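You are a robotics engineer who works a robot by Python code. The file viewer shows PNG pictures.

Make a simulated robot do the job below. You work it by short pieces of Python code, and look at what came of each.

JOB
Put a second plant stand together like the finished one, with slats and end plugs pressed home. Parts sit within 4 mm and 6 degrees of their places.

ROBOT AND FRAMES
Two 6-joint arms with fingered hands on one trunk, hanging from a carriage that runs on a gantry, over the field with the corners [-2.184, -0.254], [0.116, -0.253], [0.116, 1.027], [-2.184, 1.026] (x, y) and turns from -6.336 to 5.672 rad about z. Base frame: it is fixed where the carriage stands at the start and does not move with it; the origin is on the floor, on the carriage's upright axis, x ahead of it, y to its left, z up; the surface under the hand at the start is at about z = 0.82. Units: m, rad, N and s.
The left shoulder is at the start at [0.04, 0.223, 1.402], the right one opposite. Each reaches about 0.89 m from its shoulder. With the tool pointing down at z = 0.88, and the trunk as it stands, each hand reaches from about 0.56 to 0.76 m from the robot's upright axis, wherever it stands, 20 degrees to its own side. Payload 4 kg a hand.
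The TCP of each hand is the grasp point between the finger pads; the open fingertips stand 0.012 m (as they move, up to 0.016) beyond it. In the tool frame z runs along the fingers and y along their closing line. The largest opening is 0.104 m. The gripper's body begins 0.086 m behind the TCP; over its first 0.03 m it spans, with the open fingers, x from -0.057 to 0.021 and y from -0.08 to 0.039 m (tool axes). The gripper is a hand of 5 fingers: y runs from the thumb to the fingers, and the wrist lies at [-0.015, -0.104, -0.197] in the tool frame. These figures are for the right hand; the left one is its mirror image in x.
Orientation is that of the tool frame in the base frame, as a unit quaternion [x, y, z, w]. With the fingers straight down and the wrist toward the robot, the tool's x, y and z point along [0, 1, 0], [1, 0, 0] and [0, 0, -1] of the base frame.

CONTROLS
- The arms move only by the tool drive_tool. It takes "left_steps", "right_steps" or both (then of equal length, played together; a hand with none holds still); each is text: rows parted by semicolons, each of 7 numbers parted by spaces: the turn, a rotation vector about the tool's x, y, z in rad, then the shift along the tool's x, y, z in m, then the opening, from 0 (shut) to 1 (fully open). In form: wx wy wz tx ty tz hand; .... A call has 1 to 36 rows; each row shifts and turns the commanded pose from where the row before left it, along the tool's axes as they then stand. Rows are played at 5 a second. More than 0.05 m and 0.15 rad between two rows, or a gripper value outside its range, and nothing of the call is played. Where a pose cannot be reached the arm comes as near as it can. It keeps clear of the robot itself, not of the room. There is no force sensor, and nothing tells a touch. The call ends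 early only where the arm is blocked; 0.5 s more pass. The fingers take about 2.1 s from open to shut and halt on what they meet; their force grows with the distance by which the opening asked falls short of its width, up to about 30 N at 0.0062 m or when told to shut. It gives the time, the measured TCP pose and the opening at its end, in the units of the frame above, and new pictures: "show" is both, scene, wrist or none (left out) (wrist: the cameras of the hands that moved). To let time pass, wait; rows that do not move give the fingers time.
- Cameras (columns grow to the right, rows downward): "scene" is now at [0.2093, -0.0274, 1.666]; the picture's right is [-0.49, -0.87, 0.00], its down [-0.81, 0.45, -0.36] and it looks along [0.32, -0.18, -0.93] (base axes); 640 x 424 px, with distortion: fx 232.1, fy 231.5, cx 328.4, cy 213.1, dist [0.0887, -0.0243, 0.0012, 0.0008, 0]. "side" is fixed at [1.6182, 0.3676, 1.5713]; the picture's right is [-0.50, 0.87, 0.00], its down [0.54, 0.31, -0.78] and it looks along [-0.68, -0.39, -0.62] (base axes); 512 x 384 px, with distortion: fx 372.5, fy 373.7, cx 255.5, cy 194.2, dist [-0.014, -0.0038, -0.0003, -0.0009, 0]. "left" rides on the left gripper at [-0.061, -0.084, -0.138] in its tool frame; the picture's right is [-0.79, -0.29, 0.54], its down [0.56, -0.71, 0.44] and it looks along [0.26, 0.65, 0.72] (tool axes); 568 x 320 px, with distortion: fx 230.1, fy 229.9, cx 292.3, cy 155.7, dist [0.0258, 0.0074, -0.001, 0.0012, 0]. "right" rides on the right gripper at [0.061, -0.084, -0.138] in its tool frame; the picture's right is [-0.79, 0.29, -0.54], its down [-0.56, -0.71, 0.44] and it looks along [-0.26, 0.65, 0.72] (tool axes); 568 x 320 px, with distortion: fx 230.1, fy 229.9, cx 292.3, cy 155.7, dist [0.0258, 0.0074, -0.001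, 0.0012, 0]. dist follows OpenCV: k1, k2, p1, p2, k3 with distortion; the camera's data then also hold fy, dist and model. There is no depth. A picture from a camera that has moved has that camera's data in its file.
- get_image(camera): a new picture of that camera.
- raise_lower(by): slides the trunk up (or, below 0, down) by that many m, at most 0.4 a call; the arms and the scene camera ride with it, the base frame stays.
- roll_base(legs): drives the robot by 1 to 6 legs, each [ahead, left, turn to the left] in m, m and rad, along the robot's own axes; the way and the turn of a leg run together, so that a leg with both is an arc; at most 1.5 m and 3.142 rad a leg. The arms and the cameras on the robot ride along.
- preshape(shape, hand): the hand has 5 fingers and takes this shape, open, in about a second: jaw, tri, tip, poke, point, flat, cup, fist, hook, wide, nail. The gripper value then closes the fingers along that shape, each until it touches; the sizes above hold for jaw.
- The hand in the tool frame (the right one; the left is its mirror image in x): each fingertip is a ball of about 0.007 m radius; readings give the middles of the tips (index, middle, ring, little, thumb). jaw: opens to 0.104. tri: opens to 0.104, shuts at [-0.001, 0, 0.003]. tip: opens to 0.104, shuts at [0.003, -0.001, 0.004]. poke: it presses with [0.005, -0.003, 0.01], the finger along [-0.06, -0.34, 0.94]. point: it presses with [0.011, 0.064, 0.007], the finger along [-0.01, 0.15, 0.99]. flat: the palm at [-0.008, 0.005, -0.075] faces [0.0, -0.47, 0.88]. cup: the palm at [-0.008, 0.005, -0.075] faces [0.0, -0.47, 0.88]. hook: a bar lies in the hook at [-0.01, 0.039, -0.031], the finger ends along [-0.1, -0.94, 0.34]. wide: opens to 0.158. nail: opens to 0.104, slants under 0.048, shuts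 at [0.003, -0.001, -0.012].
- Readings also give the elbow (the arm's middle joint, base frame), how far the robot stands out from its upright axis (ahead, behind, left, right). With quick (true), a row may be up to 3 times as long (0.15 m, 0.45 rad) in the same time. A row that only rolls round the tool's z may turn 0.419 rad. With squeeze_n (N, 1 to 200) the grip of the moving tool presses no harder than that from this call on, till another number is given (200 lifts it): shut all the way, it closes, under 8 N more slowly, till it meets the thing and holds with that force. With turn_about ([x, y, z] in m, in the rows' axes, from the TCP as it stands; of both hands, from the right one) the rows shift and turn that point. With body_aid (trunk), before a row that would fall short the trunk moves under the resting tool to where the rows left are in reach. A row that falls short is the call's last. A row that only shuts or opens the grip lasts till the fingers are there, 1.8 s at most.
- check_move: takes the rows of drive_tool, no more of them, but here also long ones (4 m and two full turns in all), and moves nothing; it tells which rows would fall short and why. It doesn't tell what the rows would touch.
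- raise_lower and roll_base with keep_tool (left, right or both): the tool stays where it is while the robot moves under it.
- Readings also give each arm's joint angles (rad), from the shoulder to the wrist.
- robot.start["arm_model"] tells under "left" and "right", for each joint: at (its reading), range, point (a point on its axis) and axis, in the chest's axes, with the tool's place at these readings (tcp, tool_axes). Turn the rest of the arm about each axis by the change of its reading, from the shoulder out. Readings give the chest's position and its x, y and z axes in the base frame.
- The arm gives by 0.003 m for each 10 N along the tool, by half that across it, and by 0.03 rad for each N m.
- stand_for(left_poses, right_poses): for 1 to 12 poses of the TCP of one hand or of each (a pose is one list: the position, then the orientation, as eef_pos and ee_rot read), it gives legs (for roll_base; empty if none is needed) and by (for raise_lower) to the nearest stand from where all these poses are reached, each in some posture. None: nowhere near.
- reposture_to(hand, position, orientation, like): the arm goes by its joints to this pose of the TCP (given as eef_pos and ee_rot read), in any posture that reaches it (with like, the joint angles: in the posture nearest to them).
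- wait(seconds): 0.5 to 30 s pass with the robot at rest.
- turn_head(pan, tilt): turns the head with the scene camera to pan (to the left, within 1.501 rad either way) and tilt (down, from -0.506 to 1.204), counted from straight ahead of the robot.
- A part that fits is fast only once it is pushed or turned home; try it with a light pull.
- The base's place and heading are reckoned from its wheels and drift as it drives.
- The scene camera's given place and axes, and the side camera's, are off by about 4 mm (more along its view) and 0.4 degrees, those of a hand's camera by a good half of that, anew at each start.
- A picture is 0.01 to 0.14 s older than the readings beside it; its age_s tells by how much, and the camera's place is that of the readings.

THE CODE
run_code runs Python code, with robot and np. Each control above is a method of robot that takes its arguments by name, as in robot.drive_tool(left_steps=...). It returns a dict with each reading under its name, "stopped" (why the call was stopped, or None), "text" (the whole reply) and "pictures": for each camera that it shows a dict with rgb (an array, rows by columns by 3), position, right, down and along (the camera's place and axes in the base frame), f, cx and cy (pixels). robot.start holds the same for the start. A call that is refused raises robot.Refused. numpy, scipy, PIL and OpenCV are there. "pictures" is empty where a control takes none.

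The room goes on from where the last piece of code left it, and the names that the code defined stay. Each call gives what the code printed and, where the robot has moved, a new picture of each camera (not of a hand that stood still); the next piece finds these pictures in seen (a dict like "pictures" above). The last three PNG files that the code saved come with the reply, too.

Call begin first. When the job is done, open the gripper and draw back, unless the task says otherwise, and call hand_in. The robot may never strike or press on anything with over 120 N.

Request:
begin()

```text
The code runs in /workdir/runs/start0.
t: 0.0
left_eef_pos: [0.593, 0.4251, 1.0743]
left_ee_rot: [0.707, 0.707, 0.0, 0.0]
left_opening: 0.1037
left_shape: jaw
left_fingertips: [[-0.0113, 0.0575, 0.0037], [0.0097, 0.0593, 0.0039], [0.0317, 0.0588, 0.0003], [0.0546, 0.0548, -0.0184], [-0.0004, -0.0591, 0.0019]]
left_joint angles: [0.464, 0.452, 0.0, 1.641, 0.449, -1.452, 0.031]
left_elbow: [0.2072, 0.3734, 1.1357]
right_eef_pos: [0.469, -0.4099, 1.0744]
right_ee_rot: [0.707, 0.708, 0.0, 0.0]
right_opening: 0.1033
right_shape: jaw
right_fingertips: [[0.0106, 0.0582, 0.0027], [-0.0104, 0.0595, 0.0041], [-0.0307, 0.0592, 0.0004], [-0.0552, 0.0549, -0.0184], [-0.0004, -0.0596, 0.0019]]
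right_joint angles: [-0.01, 0.794, 0.0, 2.145, 0.616, -1.36, 0.407]
right_elbow: [0.0696, -0.4658, 1.1598]
trunk travel left (down, up): [-0.575, 0.225]
robot x, y, heading: [-0.0003, 0.0014, -0.004]
stands out: [0.668, 0.094, 0.487, 0.548]
chest position: [-0.0001, -0.0, 1.4026]
chest axes: [[1.0, 0.0, 0.0], [0.0, 1.0, 0.0], [0.0, 0.0, 1.0]]
head pan, tilt: [-0.508, 1.201]
at 0 s; pictures: scene, right, left, side
```

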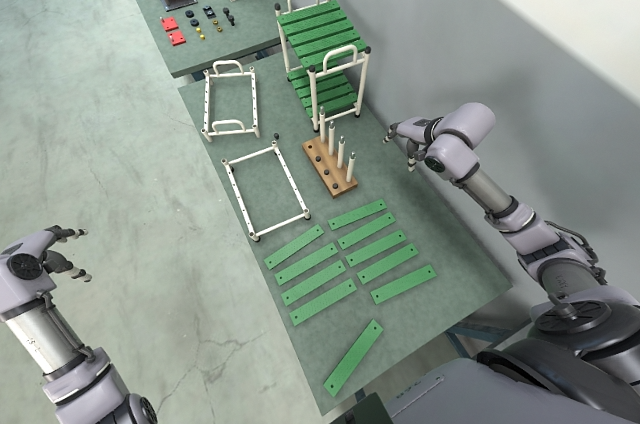

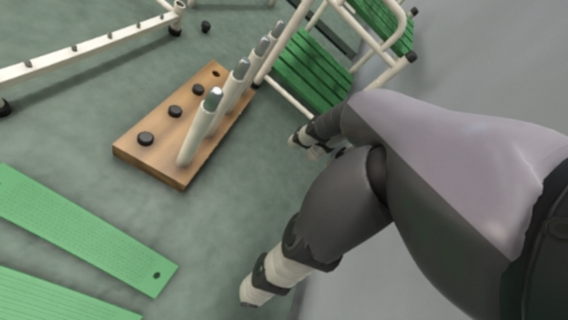

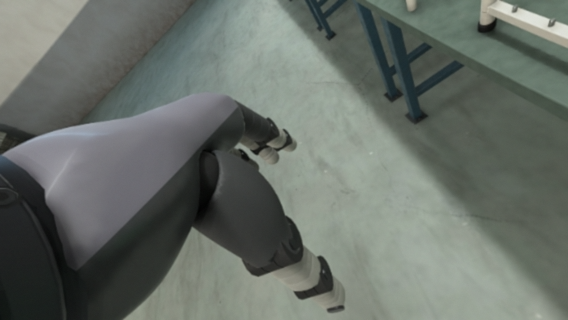

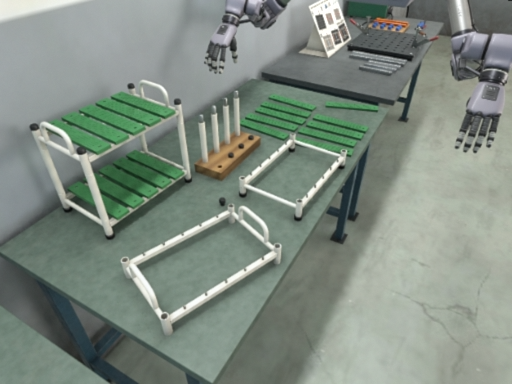

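```python
import cv2, json
from PIL import Image
print(robot.start.keys())
for k,v in robot.start.items():
    if k not in('pictures','text'): print(k, v)
for c,p in robot.start['pictures'].items():
    print(c,{k:(v if k!='rgb' else v.shape) for k,v in p.items()})
def save(name,img,crop=None,s=3):
    im=Image.fromarray(img)
    if crop: im=im.crop(crop)
    im=im.resize((int(im.width*s),int(im.height*s)),Image.BICUBIC)
    im.save(name)
P=robot.start['pictures']
save('a.png',P['side']['rgb'],(20,60,400,350),4)
save('b.png',P['scene']['rgb'],(180,0,460,260),5)
save('c.png',P['right']['rgb'],None,2.5)
```

```text
dict_keys(['stopped', 'text', 't', 'left_eef_pos', 'left_ee_rot', 'left_opening', 'left_shape', 'left_fingertips', 'left_joint angles', 'left_elbow', 'right_eef_pos', 'right_ee_rot', 'right_opening', 'right_shape', 'right_fingertips', 'right_joint angles', 'right_elbow', 'trunk travel left (down, up)', 'robot x, y, heading', 'stands out', 'chest position', 'chest axes', 'head pan, tilt', 'pictures', 'arm_model'])
stopped None
t 0.0
left_eef_pos [0.593, 0.4251, 1.0743]
left_ee_rot [0.707, 0.707, 0.0, 0.0]
left_opening 0.1037
left_shape jaw
left_fingertips [[-0.0113, 0.0575, 0.0037], [0.0097, 0.0593, 0.0039], [0.0317, 0.0588, 0.0003], [0.0546, 0.0548, -0.0184], [-0.0004, -0.0591, 0.0019]]
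left_joint angles [0.464, 0.452, 0.0, 1.641, 0.449, -1.452, 0.031]
left_elbow [0.2072, 0.3734, 1.1357]
right_eef_pos [0.469, -0.4099, 1.0744]
right_ee_rot [0.707, 0.708, 0.0, 0.0]
right_opening 0.1033
right_shape jaw
right_fingertips [[0.0106, 0.0582, 0.0027], [-0.0104, 0.0595, 0.0041], [-0.0307, 0.0592, 0.0004], [-0.0552, 0.0549, -0.0184], [-0.0004, -0.0596, 0.0019]]
right_joint angles [-0.01, 0.794, 0.0, 2.145, 0.616, -1.36, 0.407]
right_elbow [0.0696, -0.4658, 1.1598]
trunk travel left (down, up) [-0.575, 0.225]
robot x, y, heading [-0.0003, 0.0014, -0.004]
stands out [0.668, 0.094, 0.487, 0.548]
chest position [-0.0001, -0.0, 1.4026]
chest axes [[1.0, 0.0, 0.0], [0.0, 1.0, 0.0], [0.0, 0.0, 1.0]]
head pan, tilt [-0.508, 1.201]
arm_model {'left': {'at': [0.46461, 0.45239, 0.0, 1.64096, 0.44768, -1.45299, 0.03089], 'range': [[-1.15192, 2.96706], [-0.40143, 2.56563], [0.0, 0.0], [0.03491, 2.51327], [-2.86234, 2.86234], [-2.00713, 2.00713], [-3.00197, 3.00197]], 'point': [[0.04, 0.1524, 0.0], [0.04, 0.223, 0.0], [0.0816, 0.2681, -0.083], [0.2058, 0.3734, -0.2631], [0.3052, 0.3836, -0.2367], [0.4881, 0.4397, -0.1298], [0.5212, 0.4397, -0.1737]], 'axis': [[0.0, -1.0, 0.0], [0.894, 0.0, 0.4481], [0.0, 0.0, 0.0], [0.1959, -0.8994, -0.3908], [-0.8635, 0.0307, -0.5034], [-0.0246, -0.9995, -0.0187], [-0.6018, -0.0001, 0.7987]], 'slides': [False, False, False, False, False, False, False], 'tcp': [0.5925, 0.4247, -0.327], 'tool_axes': [[-0.0001, 1.0, 0.0001], [1.0, 0.0001, 0.0], [0.0, 0.0001, -1.0]]}, 'right': {'at': [-0.00995, 0.7936, 0.0, 2.14484, 0.61628, -1.35926, 0.40649], 'range': [[-1.15192, 2.96706], [-0.40143, 2.56563], [0.0, 0.0], [0.03491, 2.51327], [-2.86234, 2.86234], [-2.00713, 2.00713], [-3.00197, 3.00197]], 'point': [[0.04, -0.1523, 0.0], [0.04, -0.223, 0.0], [0.0393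, -0.2966, -0.0724], [0.0679, -0.4683, -0.2416], [0.1675, -0.4482, -0.2228], [0.3644, -0.4243, -0.1297], [0.3975, -0.4243, -0.1736]], 'axis': [[0.0, -1.0, 0.0], [-0.9999, 0.0, 0.01], [0.0, 0.0, 0.0], [0.0071, -0.7013, 0.7128], [0.8435, 0.387, 0.3724], [0.3162, -0.9183, 0.2382], [0.6015, -0.0001, -0.7989]], 'slides': [False, False, False, False, False, False, False], 'tcp': [0.4688, -0.4094, -0.327], 'tool_axes': [[-0.0003, 1.0, -0.0003], [1.0, 0.0003, -0.0004], [-0.0004, -0.0003, -1.0]]}}
scene {'position': array([ 0.2093, -0.0274,  1.666 ]), 'right': array([-0.4858, -0.8741,  0.    ]), 'down': array([-0.8147,  0.4528, -0.3624]), 'along': array([ 0.3167, -0.176 , -0.932 ]), 'f': 232.1, 'cx': 328.4, 'cy': 213.1, 'fy': 231.5, 'dist': array([ 0.0887, -0.0243,  0.0012,  0.0008,  0.    ]), 'model': 'radial', 'age_s': 0.043, 'rgb': (424, 640, 3)}
right {'position': array([ 0.3854, -0.3483,  1.2127]), 'right': array([ 0.2887, -0.7884,  0.5432]), 'down': array([-0.7055, -0.5587, -0.436 ]), 'along': array([ 0.6472, -0.2574, -0.7175]), 'f': 230.1, 'cx': 292.3, 'cy': 155.7, 'fy': 229.9, 'dist': array([ 0.0258,  0.0074, -0.001 ,  0.0012,  0.    ]), 'model': 'radial', 'age_s': 0.027, 'rgb': (320, 568, 3)}
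left {'position': array([0.5075, 0.3627, 1.2128]), 'right': array([-0.2882, -0.7894, -0.542 ]), 'down': array([-0.7061,  0.5575, -0.4365]), 'along': array([ 0.6468,  0.2569, -0.7181]), 'f': 230.1, 'cx': 292.3, 'cy': 155.7, 'fy': 229.9, 'dist': array([ 0.0258,  0.0074, -0.001 ,  0.0012,  0.    ]), 'model': 'radial', 'age_s': 0.033, 'rgb': (320, 568, 3)}
side {'position': array([1.6182, 0.3676, 1.5713]), 'right': array([-0.4974,  0.8675,  0.    ]), 'down': array([ 0.5408,  0.3101, -0.7819]), 'along': array([-0.6783, -0.3889, -0.6234]), 'f': 372.5, 'cx': 255.5, 'cy': 194.2, 'fy': 373.7, 'dist': array([-0.014 , -0.0038, -0.0003, -0.0009,  0.    ]), 'model': 'radial', 'age_s': 0.054, 'rgb': (384, 512, 3)}
at 0 s; pictures: a.png, b.png, c.png
```

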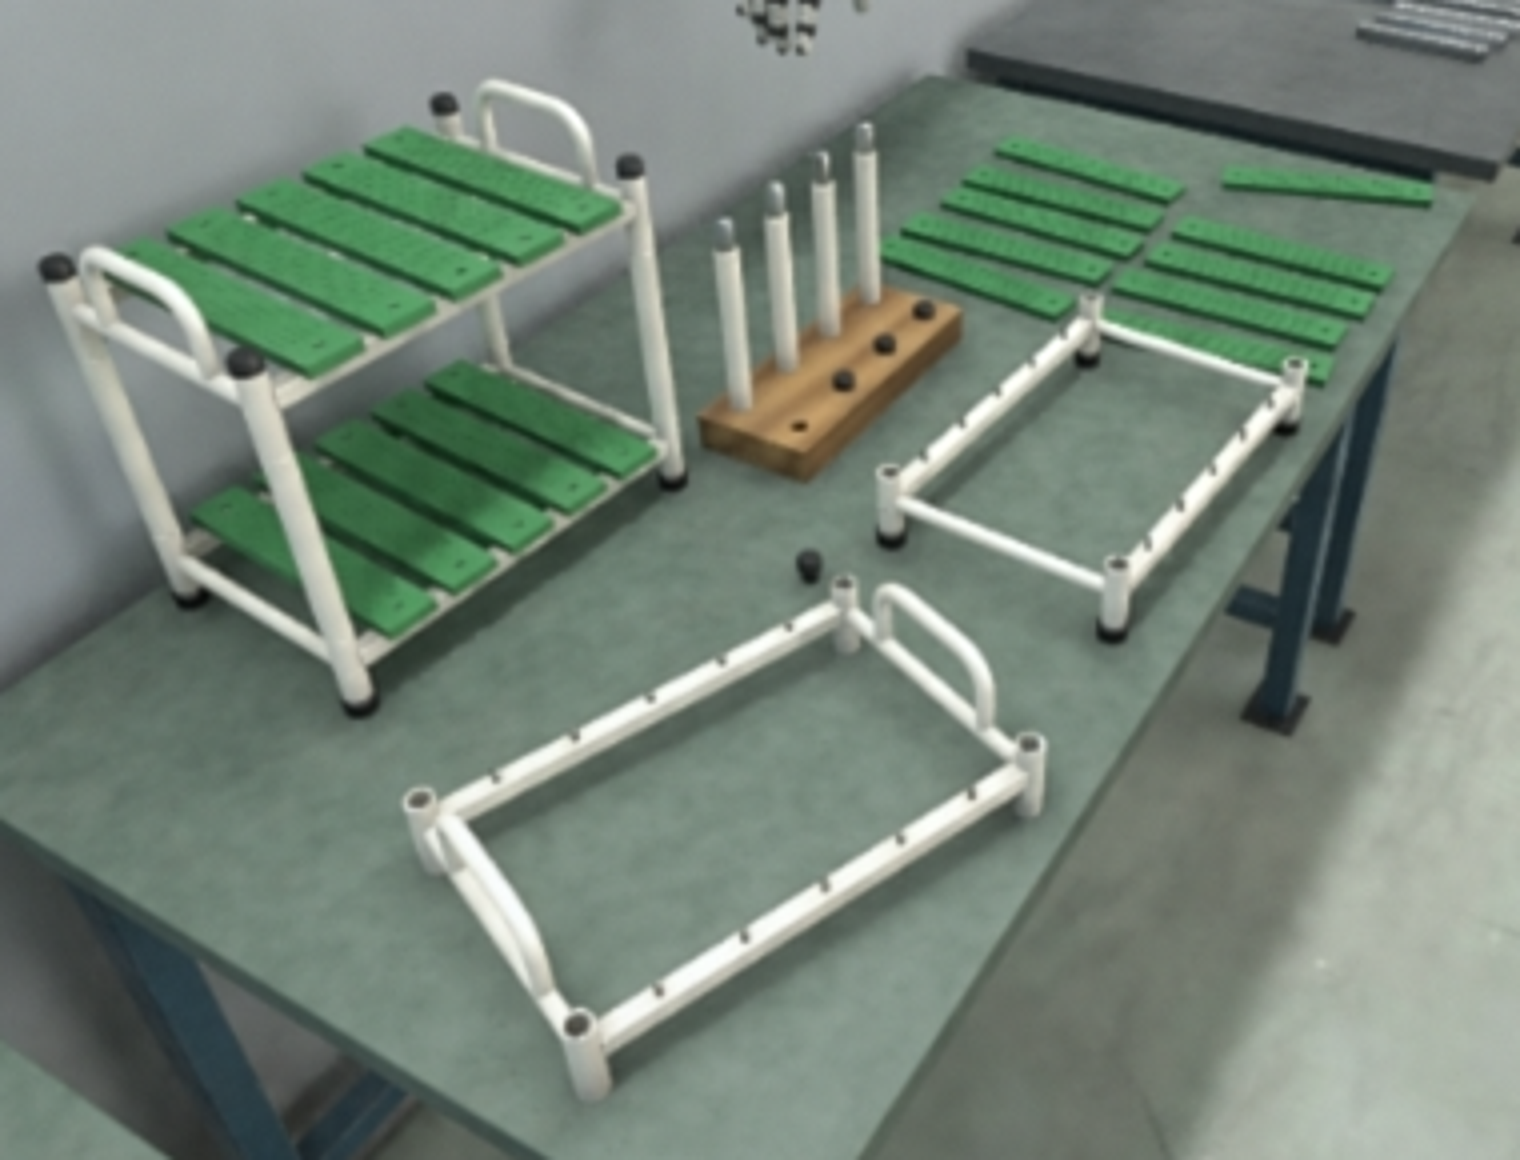

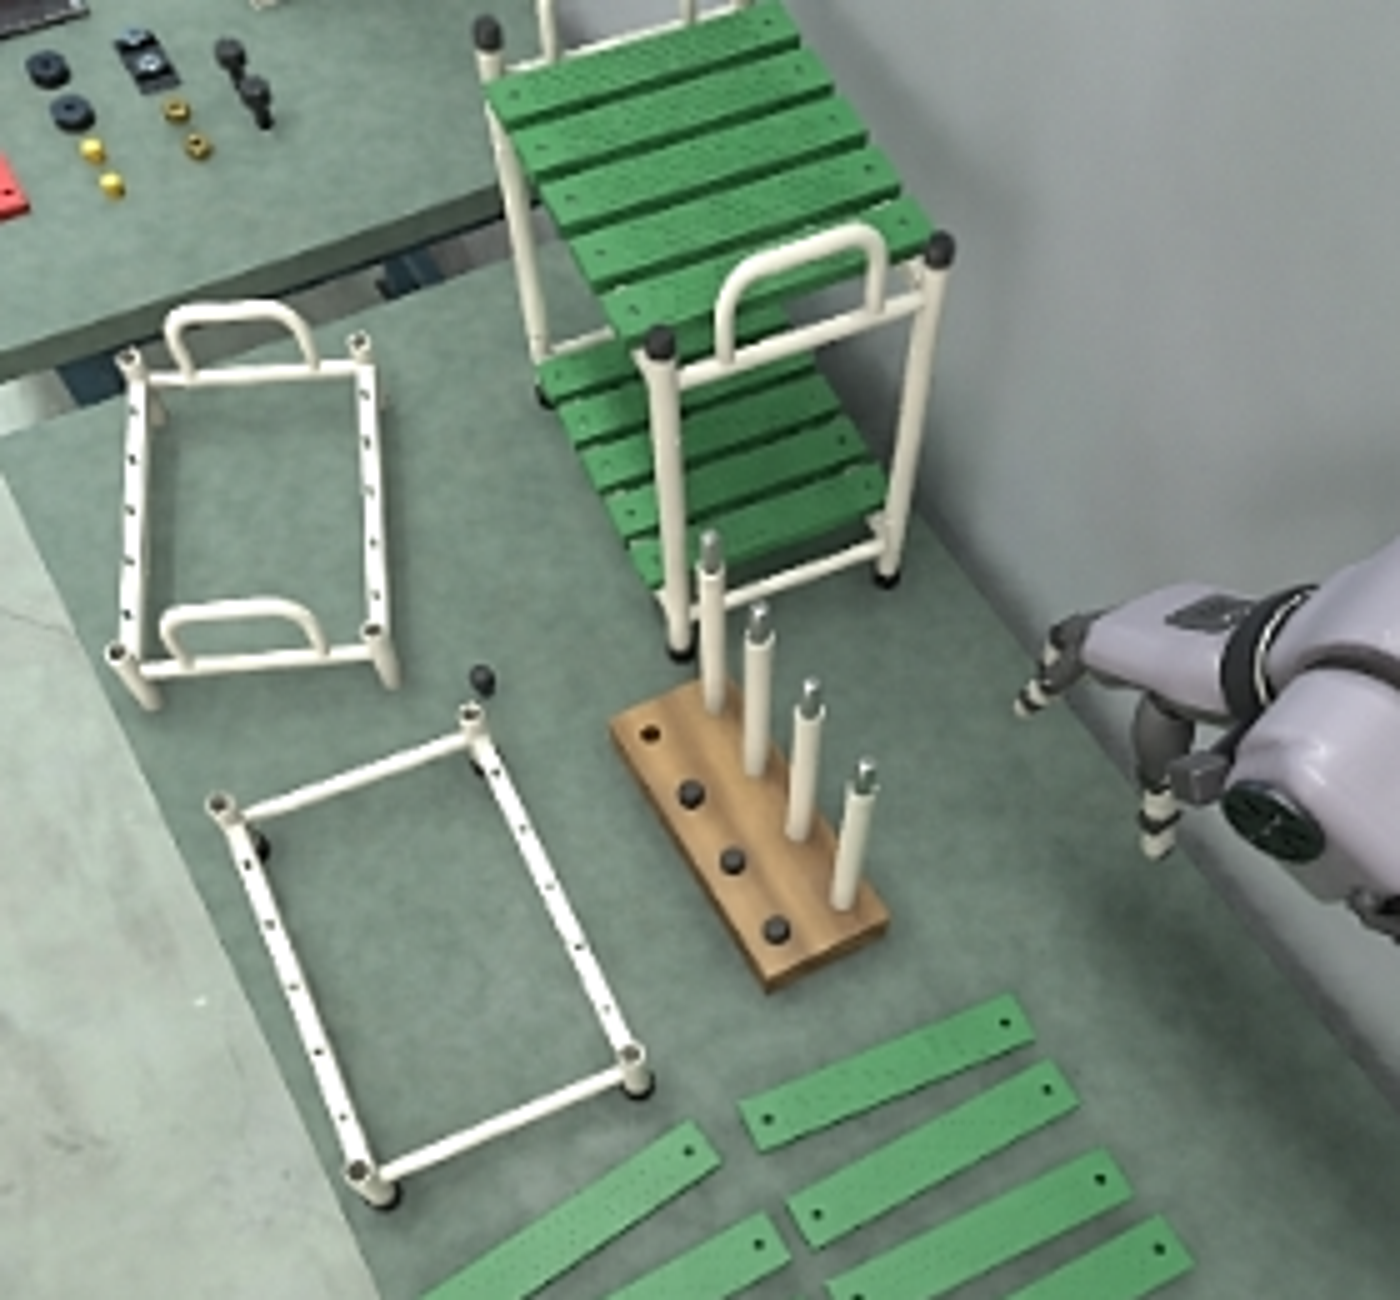

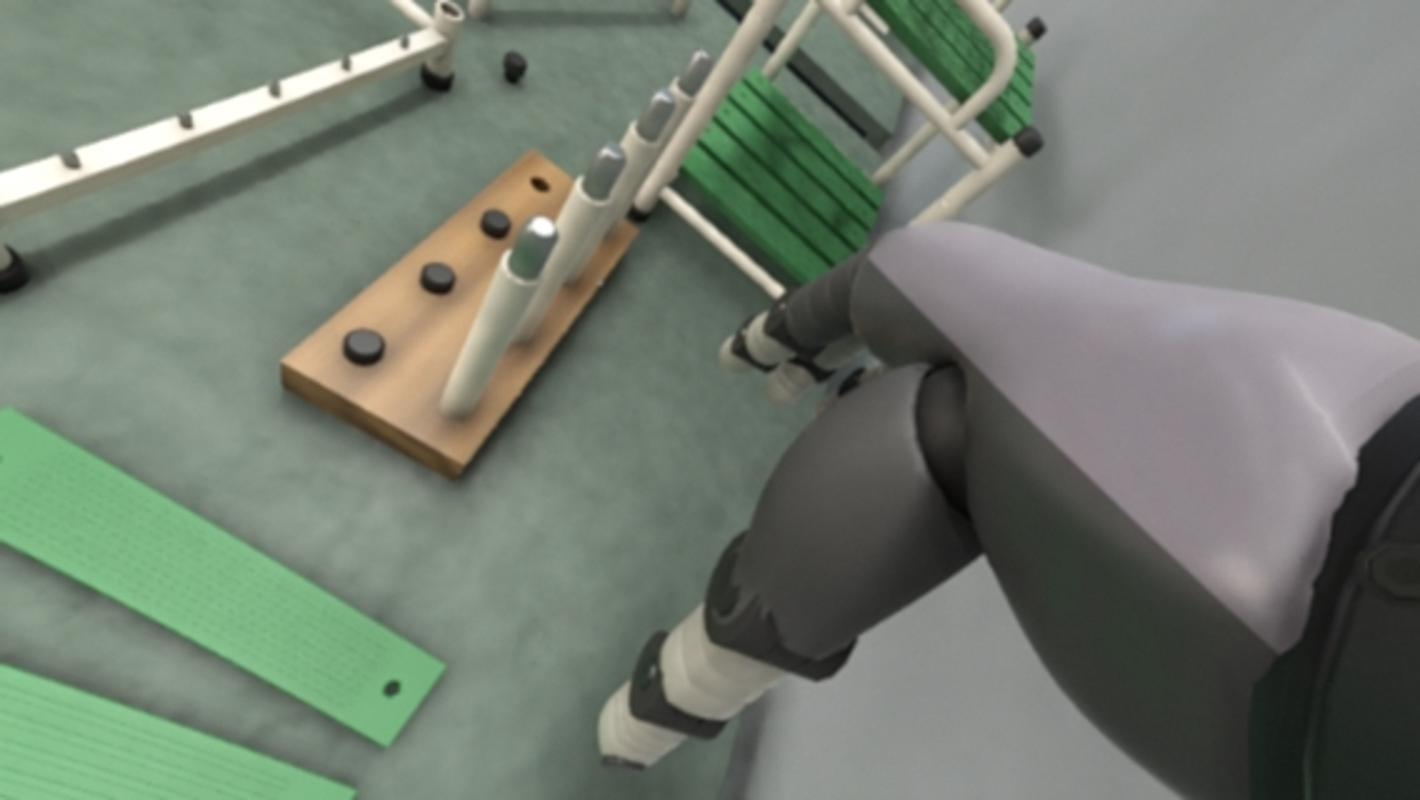

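```python
from scipy.spatial.transform import Rotation as Rot
from scipy.optimize import least_squares
np.set_printoptions(precision=4,suppress=True,linewidth=160)
def camK(p): return np.array([[p['f'],0,p['cx']],[0,p.get('fy',p['f']),p['cy']],[0,0,1.]])
def camR(p):
    R=np.array([p['right'],p['down'],p['along']],float).T
    u,s,vt=np.linalg.svd(R); return u@vt
def ray(p,uv):
    uv=np.array(uv,float).reshape(-1,1,2)
    n=cv2.undistortPointsIter(uv,camK(p),np.array(p['dist'],float),None,None,(cv2.TERM_CRITERIA_COUNT|cv2.TERM_CRITERIA_EPS,50,1e-9)).reshape(-1,2)
    d=np.c_[n,np.ones(len(n))]@camR(p).T
    d/=np.linalg.norm(d,axis=1)[:,None]
    return d if len(d)>1 else d[0]
def onz(p,uv,z):
    d=ray(p,uv); o=np.array(p['position'])
    if d.ndim==1: return o+d*(z-o[2])/d[2]
    return o+d*((z-o[2])/d[:,2])[:,None]
def proj(p,X):
    X=np.array(X,float); one=X.ndim==1
    Y=(X.reshape(-1,3)-p['position'])@camR(p)
    uv,_=cv2.projectPoints(Y,np.zeros(3),np.zeros(3),camK(p),np.array(p['dist'],float))
    uv=uv.reshape(-1,2)
    return uv[0] if one else uv
def tri(obs):
    A=np.zeros((3,3));b=np.zeros(3)
    for p,uv in obs:
        d=ray(p,uv);M=np.eye(3)-np.outer(d,d);A+=M;b+=M@p['position']
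    X=np.linalg.solve(A,b)
    return X,[np.round(proj(p,X)-np.array(uv),1).tolist() for p,uv in obs]
S0=P['scene'];D0=P['side']
def sb(x,y): return (180+(x+.5)/5-.5,(y+.5)/5-.5)
def sa(x,y): return (20+(x+.5)/4-.5,60+(y+.5)/4-.5)
pts={'low_farR':((471,713),(888,470)),'low_farL':((220,803),(1117,564)),'low_nearR':((631,1054),(1091,298)),'low_nearL':((357,1169),(1296,364)),
'up_nearR':((372,630),(844,583)),'up_nearL':((119,653),(1030,743)),'up_farR':((359,342),(420,800)),'up_farL':((128,357),(578,1023)),
'post0':((710,537),(724,222)),'post3':((866,763),(865,127)),'plug1':((691,792),(843,378)),'plug3':((777,928),(924,308)),'hole0':((650,734),(799,427)),'loose':((482,678),(809,562)),
'ref_nearL':((660,342),(630,163)),'ref_nearR':((939,246),(444,101)),'ref_farL':((486,30),(247,359))}
for k,(a,b) in pts.items():
    print(k,*tri([(S0,sb(*a)),(D0,sa(*b))]))
for uv in [(322,414),(514,286),(178,89)]:
    print('table',onz(S0,uv,0.82))
for uv in [(376,325),(331,391),(432,270),(375,298),(293,319),(353,285),(267,263),(321,230),(381,204),(333,224)]:
    print('slat',onz(S0,uv,0.826))
```

```text
low_farR [ 0.8381 -0.1291  0.9016] [[-0.1, 0.1], [-0.1, -0.1]]
low_farL [0.8527 0.0707 0.9007] [[0.1, -0.1], [0.2, 0.1]]
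low_nearR [ 0.5183 -0.1078  0.8993] [[0.2, -0.2], [0.2, 0.1]]
low_nearL [0.5331 0.092  0.8997] [[0.4, -0.3], [0.5, 0.0]]
up_nearR [ 0.9579 -0.0931  0.8923] [[-0.2, 0.2], [-0.4, -0.2]]
up_nearL [1.0298 0.0919 0.8922] [[-0.1, 0.1], [-0.2, -0.1]]
up_farR [ 1.254  -0.2079  0.8933] [[-0.4, 0.9], [-1.5, -0.9]]
up_farL [ 1.3259 -0.0218  0.896 ] [[-0.4, 0.6], [-1.5, -0.7]]
post0 [ 0.7782 -0.3149  1.0379] [[-0.4, 0.7], [-0.7, -0.5]]
post3 [ 0.5683 -0.3155  1.037 ] [[-0.3, 0.4], [-0.4, -0.3]]
plug1 [ 0.7079 -0.2554  0.8725] [[-0.1, 0.1], [-0.1, -0.1]]
plug3 [ 0.5678 -0.2557  0.8718] [[-0.0, 0.0], [-0.0, -0.0]]
hole0 [ 0.7791 -0.2543  0.864 ] [[-0.1, 0.2], [-0.2, -0.1]]
loose [ 0.9088 -0.1586  0.8496] [[-0.2, 0.2], [-0.4, -0.2]]
ref_nearL [ 0.8618 -0.3266  1.1172] [[-0.3, 0.6], [-0.5, -0.5]]
ref_nearR [ 0.8441 -0.5263  1.1179] [[-0.5, 1.2], [-0.8, -0.8]]
ref_farL [ 1.1797 -0.3528  1.1192] [[-0.4, 1.8], [-1.8, -1.6]]
table [-0.0259  0.1244  0.82  ]
table [-0.0318 -0.6012  0.82  ]
table [1.3851 0.1243 0.82  ]
slat [ 0.0835 -0.1319  0.826 ]
slat [0.0074 0.0765 0.826 ]
slat [ 0.1342 -0.3974  0.826 ]
slat [ 0.1514 -0.1738  0.826 ]
slat [0.2278 0.0938 0.826 ]
slat [ 0.2217 -0.1308  0.826 ]
slat [0.4342 0.0971 0.826 ]
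slat [ 0.4484 -0.1283  0.826 ]
slat [ 0.4281 -0.3851  0.826 ]
slat [ 0.4472 -0.1797  0.826 ]
at 0 s; pictures: none, as the robot has not moved
```

```python
AM=robot.start['arm_model']
IDX=[0,1,3,4,5,6]
def _rot(a,t):
    x,y,z=a;c=np.cos(t);s=np.sin(t);C=1-c
    return np.array([[c+x*x*C,x*y*C-z*s,x*z*C+y*s],[y*x*C+z*s,c+y*y*C,y*z*C-x*s],[z*x*C-y*s,z*y*C+x*s,c+z*z*C]])
MOD={}
for h in('left','right'):
    m=AM[h]
    ax=np.array(m['axis'])[IDX];ax/=np.linalg.norm(ax,axis=1)[:,None]
    T=np.array(m['tool_axes']).T;u,s,vt=np.linalg.svd(T)
    MOD[h]=dict(at=np.array(m['at'])[IDX],rng=np.array(m['range'])[IDX],pt=np.array(m['point'])[IDX],ax=ax,tcp=np.array(m['tcp']),T=u@vt)
def fk(h,q,full=False):
    m=MOD[h];R=np.eye(3);t=np.zeros(3);pts=[];axs=[]
    for i in range(6):
        pts.append(R@m['pt'][i]+t);axs.append(R@m['ax'][i])
        Ri=_rot(m['ax'][i],q[i]-m['at'][i]);ti=m['pt'][i]-Ri@m['pt'][i]
        t=R@ti+t;R=R@Ri
    p=R@m['tcp']+t;Rt=R@m['T']
    return (p,Rt,np.array(pts),np.array(axs)) if full else (p,Rt)
def ik(h,p,R,q0,n=40):
    m=MOD[h];q=np.array(q0,float)
    for it in range(n):
        pp,RR,pts,axs=fk(h,q,True)
        e=np.r_[p-pp,0.3*cv2.Rodrigues(R@RR.T)[0].ravel()]
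        if np.linalg.norm(e)<1e-4: return q,True
        J=np.r_[np.cross(axs,pp-pts).T,0.3*axs.T]
        dq=J.T@np.linalg.solve(J@J.T+1e-4*np.eye(6),e)
        mx=np.abs(dq).max()
        if mx>0.5:dq*=0.5/mx
        q=np.clip(q+dq,m['rng'][:,0],m['rng'][:,1])
    return q,False
def Rz(a): return _rot((0,0,1),a)
def Rx(a): return _rot((1,0,0),a)
def Ry(a): return _rot((0,1,0),a)
DOWN=np.array([[0,1,0],[1,0,0],[0,0,-1.]]).T
def tdown(yaw,lean=0): # yaw: direction of tool y; lean>0: fingers lean toward tool y
    return Rz(yaw)@DOWN@Rx(-lean)
print(tdown(0,0.3))
for h in MOD:
    print(h,MOD[h]['pt'],np.linalg.norm(np.diff(MOD[h]['pt'],axis=0),axis=1))
def margin(h,q):
    r=MOD[h]['rng'];return np.min(np.r_[q-r[:,0],r[:,1]-q])
# reach map for right hand, chest frame
for dz in(-0.75,-0.65,-0.57,-0.45,-0.35):
  for yaw in (0,np.pi/4,np.pi/2):
    print('dz',dz,'yaw',round(yaw,2))
    for y in np.arange(0.2,-0.81,-0.2):
        s=''
        for x in np.arange(0.0,0.95,0.05):
            q,ok=ik('right',np.array([x,y,dz]),tdown(yaw),MOD['right']['at'],25)
            s+='#' if ok else '.'
        print('%5.1f'%y,s)
```

```text
[[ 0.      0.9553  0.2955]
 [ 1.      0.      0.    ]
 [ 0.      0.2955 -0.9553]]
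left [[ 0.04    0.1524  0.    ]
 [ 0.04    0.223   0.    ]
 [ 0.2058  0.3734 -0.2631]
 [ 0.3052  0.3836 -0.2367]
 [ 0.4881  0.4397 -0.1298]
 [ 0.5212  0.4397 -0.1737]] [0.0706 0.3454 0.1034 0.2192 0.055 ]
right [[ 0.04   -0.1523  0.    ]
 [ 0.04   -0.223   0.    ]
 [ 0.0679 -0.4683 -0.2416]
 [ 0.1675 -0.4482 -0.2228]
 [ 0.3644 -0.4243 -0.1297]
 [ 0.3975 -0.4243 -0.1736]] [0.0707 0.3454 0.1033 0.2191 0.055 ]
dz -0.75 yaw 0
  0.2 ...................
  0.0 ....#####..........
 -0.2 #....#####.........
 -0.4 ##########.........
 -0.6 ...................
 -0.8 ...................
dz -0.75 yaw 0.79
  0.2 ...................
  0.0 ##...####..........
 -0.2 ##########.........
 -0.4 ########...........
 -0.6 ...................
 -0.8 ...................
dz -0.75 yaw 1.57
  0.2 ...................
  0.0 ########...........
 -0.2 ########...........
 -0.4 .#####.............
 -0.6 ...................
 -0.8 ...................
dz -0.65 yaw 0
  0.2 ...................
  0.0 ...........#.......
 -0.2 #############......
 -0.4 ...#########.......
 -0.6 ##.######..........
 -0.8 ...................
dz -0.65 yaw 0.79
  0.2 ...................
  0.0 .........###.......
 -0.2 ############.......
 -0.4 ###########........
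 -0.6 ###.##.............
 -0.8 ...................
dz -0.65 yaw 1.57
  0.2 ...................
  0.0 .......###.........
 -0.2 ###########........
 -0.4 .#.######..........
 -0.6 ...................
 -0.8 ...................
dz -0.57 yaw 0
  0.2 ...................
  0.0 ...................
 -0.2 ..############.....
 -0.4 ...###########.....
 -0.6 ....#######........
 -0.8 ...................
dz -0.57 yaw 0.79
  0.2 ...................
  0.0 ...........##......
 -0.2 .############......
 -0.4 ..##########.......
 -0.6 ####...##..........
 -0.8 ...................
dz -0.57 yaw 1.57
  0.2 ...................
  0.0 .........###.......
 -0.2 ############.......
 -0.4 .#...#####.........
 -0.6 ######.............
 -0.8 ...................
dz -0.45 yaw 0
  0.2 ...................
  0.0 ...................
 -0.2 ........########...
 -0.4 ......#########....
 -0.6 ........#####......
 -0.8 ....###............
dz -0.45 yaw 0.79
  0.2 ...................
  0.0 .............#.....
 -0.2 .....##########....
 -0.4 .......#######.....
 -0.6 .......####........
 -0.8 ...................
dz -0.45 yaw 1.57
  0.2 ...................
  0.0 ...........##......
 -0.2 ....#########......
 -0.4 ......######.......
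 -0.6 .....####..........
 -0.8 ...................
dz -0.35 yaw 0
  0.2 ...................
  0.0 ...................
 -0.2 .........#######...
 -0.4 .........#######...
 -0.6 ..........####.....
 -0.8 .......##..........
dz -0.35 yaw 0.79
  0.2 ...................
  0.0 ..............#....
 -0.2 .......########....
 -0.4 .........#####.....
 -0.6 ........####.......
 -0.8 ...................
dz -0.35 yaw 1.57
  0.2 ...................
  0.0 ...........###.....
 -0.2 ......#.....##.....
 -0.4 .......######......
 -0.6 .......##..........
 -0.8 ...................
at 0 s; pictures: none, as the robot has not moved
```

```python
def quat(R): return Rot.from_matrix(R).as_quat().tolist()
def pose(p,R): return [float(v) for v in p]+quat(R)
for name,p,R in [('far handle',(1.29,-0.115,0.95),tdown(-0.37)),('near handle',(0.994,0,0.95),tdown(-0.37)),('near handle lean',(0.994,0,0.95),tdown(-0.37,0.5)),('loose',(0.909,-0.159,0.84),tdown(0)),('rail',(1.1,-0.15,0.88),tdown(1.2)),('far sock',(0.85,0.07,1.15),tdown(0))]:
    for h in('left','right'):
        try:
            r=robot.stand_for(**{h+'_poses':[pose(p,R)]})
            print(name,h,r['text'] if isinstance(r,dict) else r)
        except Exception as e: print(name,h,'ERR',e)
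```

```text
far handle left legs: None
by: None
far handle right legs: None
by: None
near handle left legs: [[0.1165, 0.0, 0.0], [0.0, 0.0, -1.047]]
by: -0.2
near handle right legs: [[0.1165, 0.0, 0.0], [0.0, 0.0, 1.047]]
by: -0.2
near handle lean left legs: [[0.1165, 0.075, 0.0], [0.0, 0.0, -1.047]]
by: -0.2
near handle lean right legs: [[0.1165, 0.0, 0.0], [0.0, 0.0, 1.047]]
by: -0.2
loose left legs: [[0.1165, -0.075, 0.0], [0.0, 0.0, -1.047]]
by: -0.2
loose right legs: [[0.1165, 0.0, 0.0], [0.0, 0.0, 0.524]]
by: -0.3
rail left legs: None
by: None
rail right legs: None
by: None
far sock left legs: [[0.1165, -0.075, 0.0], [0.0, 0.0, -0.262]]
by: 0.0
far sock right legs: [[0.1165, 0.075, 0.0], [0.0, 0.0, 0.524]]
by: 0.0
at 0 s; pictures: scene, side
```

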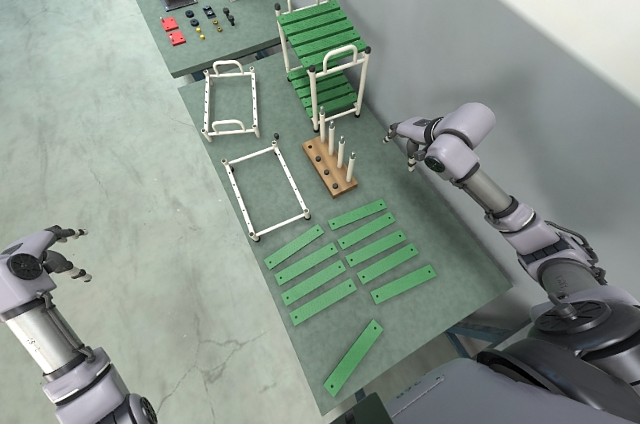

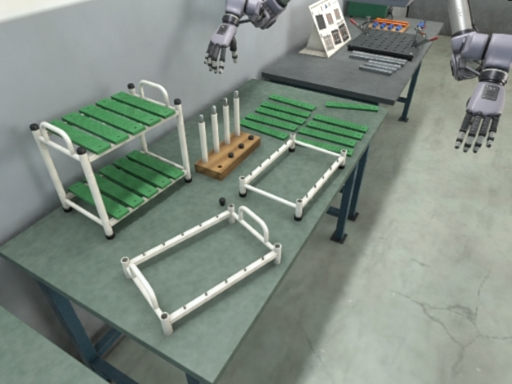

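```python
save('a.png',seen['side']['rgb'],(192,0,512,160),4)
save('b.png',seen['scene']['rgb'],(240,180,640,424),3)
for z in (0.8,0.9,1.0,1.1,1.2,1.3): print(z,proj(D0,(0,0,z)))
```

```text
0.8 [360.3832 110.5682]
0.9 [364.26    89.9031]
1.0 [368.4188  67.6622]
1.1 [372.8887  43.6693]
1.2 [377.7017  17.724 ]
1.3 [382.8924 -10.4   ]
at 0 s; pictures: a.png, b.png
```

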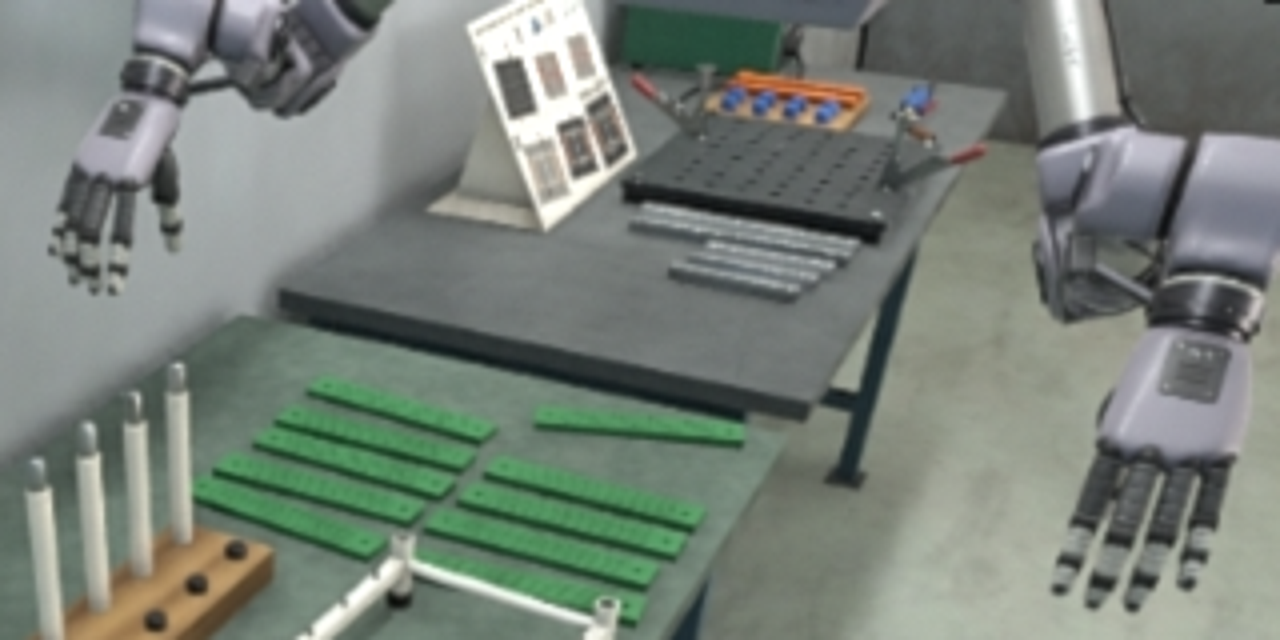

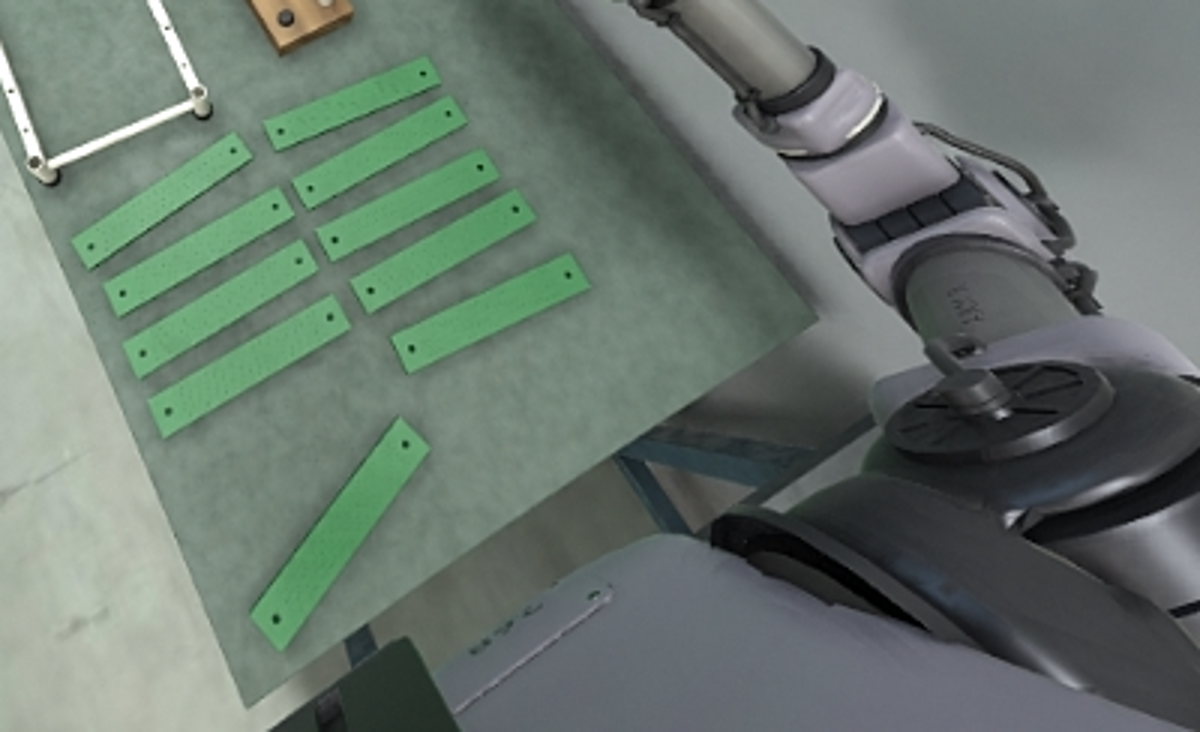

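```python
import pickle,os
L=dict(robot.start)
GRIP={'left':1.0,'right':1.0}
def upd(r):
    for k,v in r.items():
        if k not in('pictures',): L[k]=v
    if r.get('stopped'): print('STOPPED:',r['stopped'])
    return r
def cur(h): return np.array(L[h+'_eef_pos'],float),Rot.from_quat(L[h+'_ee_rot']).as_matrix()
def qcur(h): return np.array(L[h+'_joint angles'])[IDX]
def chest(): return np.array(L['chest position'],float),np.array(L['chest axes'],float).T
def rv(R): return Rot.from_matrix(R).as_rotvec()
def rm(v): return Rot.from_rotvec(v).as_matrix()
def interp(p0,R0,p1,R1,n):
    w=rv(R0.T@R1)
    return [(p0+(p1-p0)*k/n,R0@rm(w*k/n)) for k in range(1,n+1)]
def nsteps(p0,R0,p1,R1,step,astep):
    return max(1,int(np.ceil(np.linalg.norm(p1-p0)/step)),int(np.ceil(np.linalg.norm(rv(R0.T@R1))/astep)))
def torows(p,R,path,g):
    rows=[]
    for i,(p1,R1) in enumerate(path):
        gi=g[i] if np.ndim(g) else g
        rows.append(' '.join('%.6f'%v for v in np.r_[rv(R.T@R1),R.T@(p1-p),gi]));p,R=p1,R1
    return rows
def simpath(h,path,q=None,C=None):
    c,Rc=C or chest();q=qcur(h) if q is None else q;out=[]
    for p,R in path:
        q,ok=ik(h,Rc.T@(p-c),Rc.T@R,q);out.append((q.copy(),ok))
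    return out
def move(h,wps,g=None,step=0.03,astep=0.1,show='none',check=True,start=None,**kw):
    """wps: list of (p,R) or single; None keeps"""
    if isinstance(wps,tuple): wps=[wps]
    p0,R0=start or cur(h);p,R=p0,R0;path=[]
    for p1,R1 in wps:
        p1=p if p1 is None else np.array(p1,float);R1=R if R1 is None else R1
        path+=interp(p,R,p1,R1,nsteps(p,R,p1,R1,step,astep));p,R=p1,R1
    if check:
        s=simpath(h,path)
        if not all(o for q,o in s): raise RuntimeError('my IK fails at row %d of %d, q=%s'%([o for q,o in s].index(False),len(s),s[[o for q,o in s].index(False)][0]))
    if g is not None: GRIP[h]=g
    rows=torows(p0,R0,path,GRIP[h])
    for i in range(0,len(rows),36):
        r=upd(robot.drive_tool(**{h+'_steps':';'.join(rows[i:i+36])},show=show,**kw))
        if r.get('stopped'): break
    pe,Re=cur(h)
    r['err']=(pe-p,rv(Re@R.T))
    return r
def rep(h):
    p,R=cur(h);print(h,'p',p,'z',R[:,2],'y',R[:,1],'open',L[h+'_opening'],'q',qcur(h),'chest',L['chest position'],'t',L['t'])
r=move('right',((0.42,-0.33,1.12),tdown(0.3)))
print(r['err']);rep('right');print(r['text'])
```

```text
(array([-0.0012,  0.0014, -0.0003]), array([-0.0096, -0.0029, -0.0006]))
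right p [ 0.4188 -0.3286  1.1197] z [ 0.0029 -0.0096 -1.    ] y [ 0.9555  0.2949 -0.0001] open 0.1037 q [-0.054  0.864  2.433  0.777 -1.447  0.358] chest [0.0, -0.0002, 1.4026] t 1.3
t: 1.3
left_eef_pos: [0.5931, 0.4249, 1.0743]
left_ee_rot: [0.707, 0.707, 0.0, 0.0]
left_opening: 0.1037
left_shape: jaw
left_fingertips: [[-0.0113, 0.0575, 0.0037], [0.0097, 0.0593, 0.0039], [0.0317, 0.0588, 0.0003], [0.0546, 0.0548, -0.0184], [-0.0004, -0.0591, 0.0019]]
left_joint angles: [0.464, 0.452, 0.0, 1.641, 0.449, -1.454, 0.031]
left_elbow: [0.2072, 0.3734, 1.1357]
right_eef_pos: [0.4188, -0.3286, 1.1197]
right_ee_rot: [0.594, 0.805, -0.003, 0.004]
right_opening: 0.1037
right_shape: jaw
right_fingertips: [[0.0106, 0.0582, 0.0027], [-0.0104, 0.0595, 0.0041], [-0.0307, 0.0592, 0.0004], [-0.0552, 0.0549, -0.0184], [-0.0004, -0.0596, 0.0019]]
right_joint angles: [-0.054, 0.864, 0.0, 2.433, 0.777, -1.447, 0.358]
right_elbow: [0.0597, -0.4847, 1.1765]
right joints allow a turn about the tool's z of: [1.571, -1.396]
trunk travel left (down, up): [-0.575, 0.225]
robot x, y, heading: [-0.0003, 0.0014, -0.004]
stands out: [0.669, 0.094, 0.487, 0.566]
chest position: [0.0, -0.0002, 1.4026]
chest axes: [[1.0, 0.0, 0.0001], [0.0, 1.0, -0.0002], [-0.0001, 0.0002, 1.0]]
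head pan, tilt: [-0.508, 1.201]
at 1 s; pictures: scene, right, side
```

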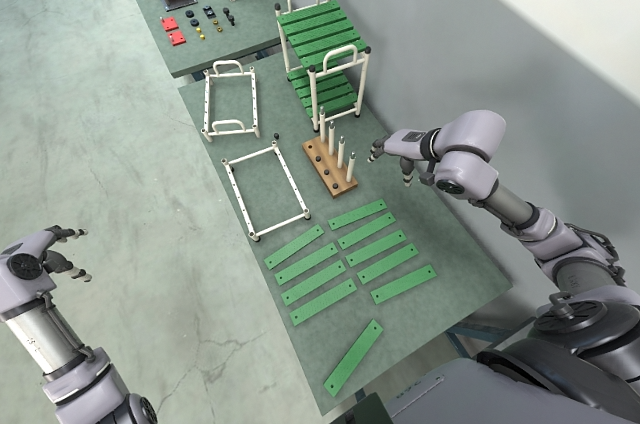

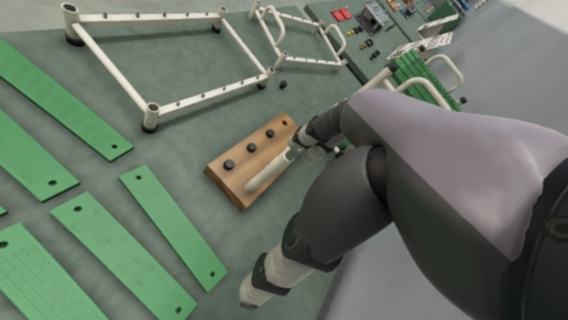

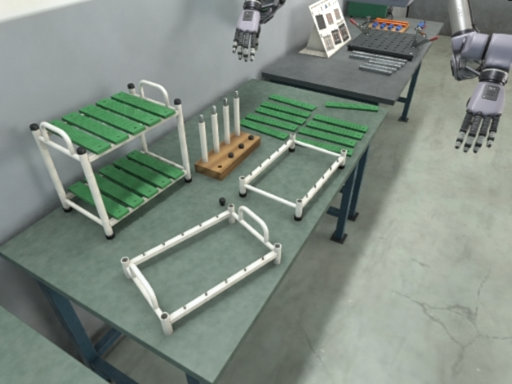

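```python
T=((0.42,-0.33,1.12),tdown(0.3))
r=upd(robot.drive_tool(right_steps='0 0 0 0 0 0 1'));rep('right')
for i in range(3):
    r=move('right',T);print(r['err']);rep('right')
for i in range(3):
    r=upd(robot.drive_tool(right_steps='0 0 0 0.0005 0 0 1'));rep('right')
for i in range(3):
    r=upd(robot.drive_tool(right_steps='0 0 0 -0.0005 0 0 1'));rep('right')
r=robot.get_image(camera='right');print(r.keys(), r['text'])
```

```text
right p [ 0.4191 -0.3278  1.1194] z [-0.0019 -0.006  -1.    ] y [ 0.955   0.2965 -0.0036] open 0.1037 q [-0.052  0.86   2.431  0.777 -1.447  0.356] chest [-0.0001, -0.0, 1.4026] t 1.6
(array([-0.0003, -0.0012,  0.0008]), array([ 0.0004, -0.0028, -0.0006]))
right p [ 0.4197 -0.3312  1.1208] z [ 0.0028  0.0004 -1.    ] y [0.9555 0.2949 0.0028] open 0.1037 q [-0.073  0.915  2.429  0.799 -1.395  0.384] chest [-0.0001, 0.0001, 1.4026] t 2.2
(array([ 0.0007,  0.001 , -0.0001]), array([ 0.008 ,  0.0041, -0.0006]))
right p [ 0.4207 -0.329   1.1199] z [-0.0041  0.008  -1.    ] y [ 0.9555  0.2949 -0.0015] open 0.1037 q [-0.061  0.897  2.423  0.803 -1.414  0.375] chest [0.0, 0.0002, 1.4026] t 2.8
(array([-0.0012, -0.0003,  0.0009]), array([ 0.0032, -0.0024,  0.001 ]))
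right p [ 0.4188 -0.3303  1.1209] z [ 0.0024  0.0032 -1.    ] y [0.955  0.2965 0.0032] open 0.1037 q [-0.073  0.908  2.428  0.796 -1.398  0.38 ] chest [-0.0002, -0.0001, 1.4026] t 3.2
right p [ 0.419  -0.33    1.1209] z [ 0.0024  0.0032 -1.    ] y [0.955  0.2965 0.0032] open 0.1037 q [-0.073  0.908  2.428  0.796 -1.396  0.38 ] chest [-0.0001, -0.0, 1.4026] t 3.4
right p [ 0.419  -0.3301  1.1209] z [ 0.0024  0.0032 -1.    ] y [0.955  0.2965 0.0032] open 0.1037 q [-0.073  0.908  2.428  0.796 -1.396  0.38 ] chest [-0.0001, -0.0, 1.4026] t 3.7
right p [ 0.419 -0.33   1.121] z [ 0.0024  0.0032 -1.    ] y [0.955  0.2965 0.0032] open 0.1037 q [-0.073  0.908  2.428  0.796 -1.396  0.38 ] chest [-0.0001, -0.0, 1.4026] t 4.0
right p [ 0.419 -0.33   1.121] z [ 0.0024  0.0032 -1.    ] y [0.955  0.2965 0.0032] open 0.1037 q [-0.073  0.908  2.428  0.796 -1.398  0.38 ] chest [-0.0001, -0.0, 1.4026] t 4.3
right p [ 0.419 -0.33   1.121] z [ 0.0024  0.0032 -1.    ] y [0.955  0.2965 0.0032] open 0.1037 q [-0.073  0.908  2.428  0.796 -1.398  0.38 ] chest [-0.0001, -0.0, 1.4026] t 4.6
right p [ 0.4208 -0.3322  1.1202] z [ 0.0024  0.0032 -1.    ] y [0.955  0.2965 0.0032] open 0.1037 q [-0.077  0.92   2.424  0.801 -1.386  0.384] chest [-0.0001, -0.0002, 1.4026] t 5.1
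dict_keys(['stopped', 'text', 'taken', 'pictures']) taken
at 5 s; pictures: scene, right, side
```

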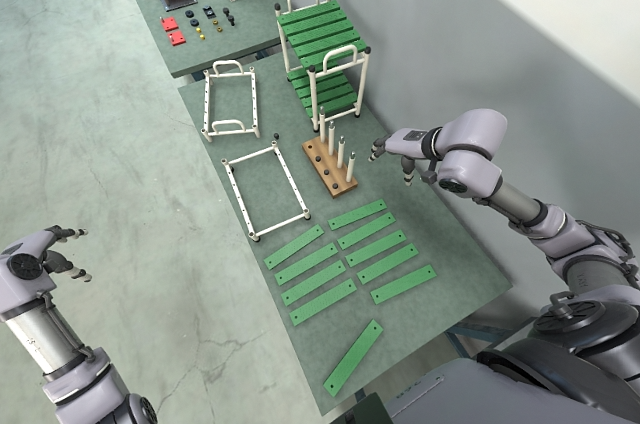

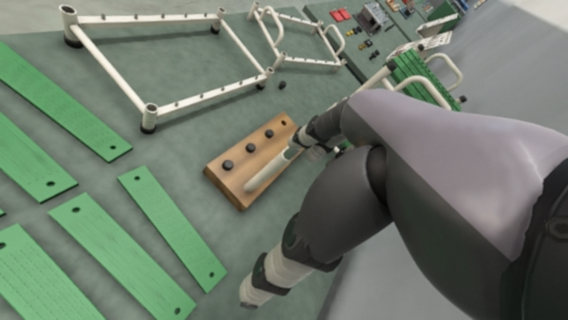

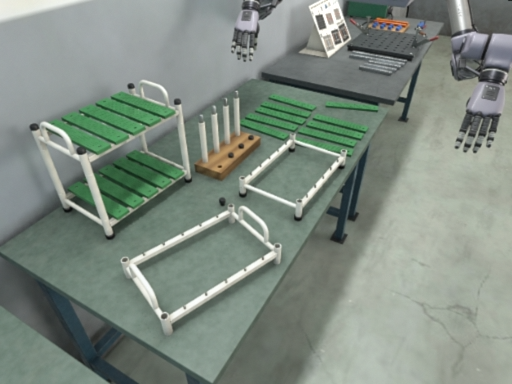

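```python
CMD={'left':cur('left'),'right':cur('right')}
def mv(h,wps,**kw):
    if isinstance(wps,tuple): wps=[wps]
    p,R=CMD[h];w2=[]
    for p1,R1 in wps:
        p=p if p1 is None else np.array(p1,float);R=R if R1 is None else R1;w2.append((p,R))
    r=move(h,w2,start=CMD[h],**kw)
    CMD[h]=(p,R) if not r.get('stopped') else cur(h)
    return r
def snap(c):
    p=robot.get_image(camera=c)['pictures'][c]
    if c in('left','right'): p['tcp']=cur(c)
    p['chest']=chest()
    return p
def wait(s=0.5): return upd(robot.wait(seconds=s))
CAL=[]
def calshot(h,p,R,store=CAL):
    r=mv(h,(p,R),step=0.04,astep=0.12);wait(0.5)
    pic=snap(h);pic['q']=qcur(h);store.append(pic)
    pe,Re=cur(h);print('err',pe-CMD[h][0],rv(Re@CMD[h][1].T),'q',qcur(h))
    return pic
a=calshot('right',(0.42,-0.25,0.98),tdown(0.3))
b=calshot('right',(0.44,-0.22,0.89),tdown(0.3))
save('a.png',a['rgb'],None,2.5);save('b.png',b['rgb'],None,2.5)
```

```text
err [-0.0009  0.0002  0.0019] [-0.004  -0.002  -0.0006] q [-0.098  0.045  2.199  0.209 -1.473 -0.236]
err [-0.0017  0.0008 -0.0008] [-0.004  -0.002  -0.0006] q [-0.106 -0.077  1.908  0.126 -1.187 -0.344]
at 8 s; pictures: scene, right, side, a.png, b.png
```

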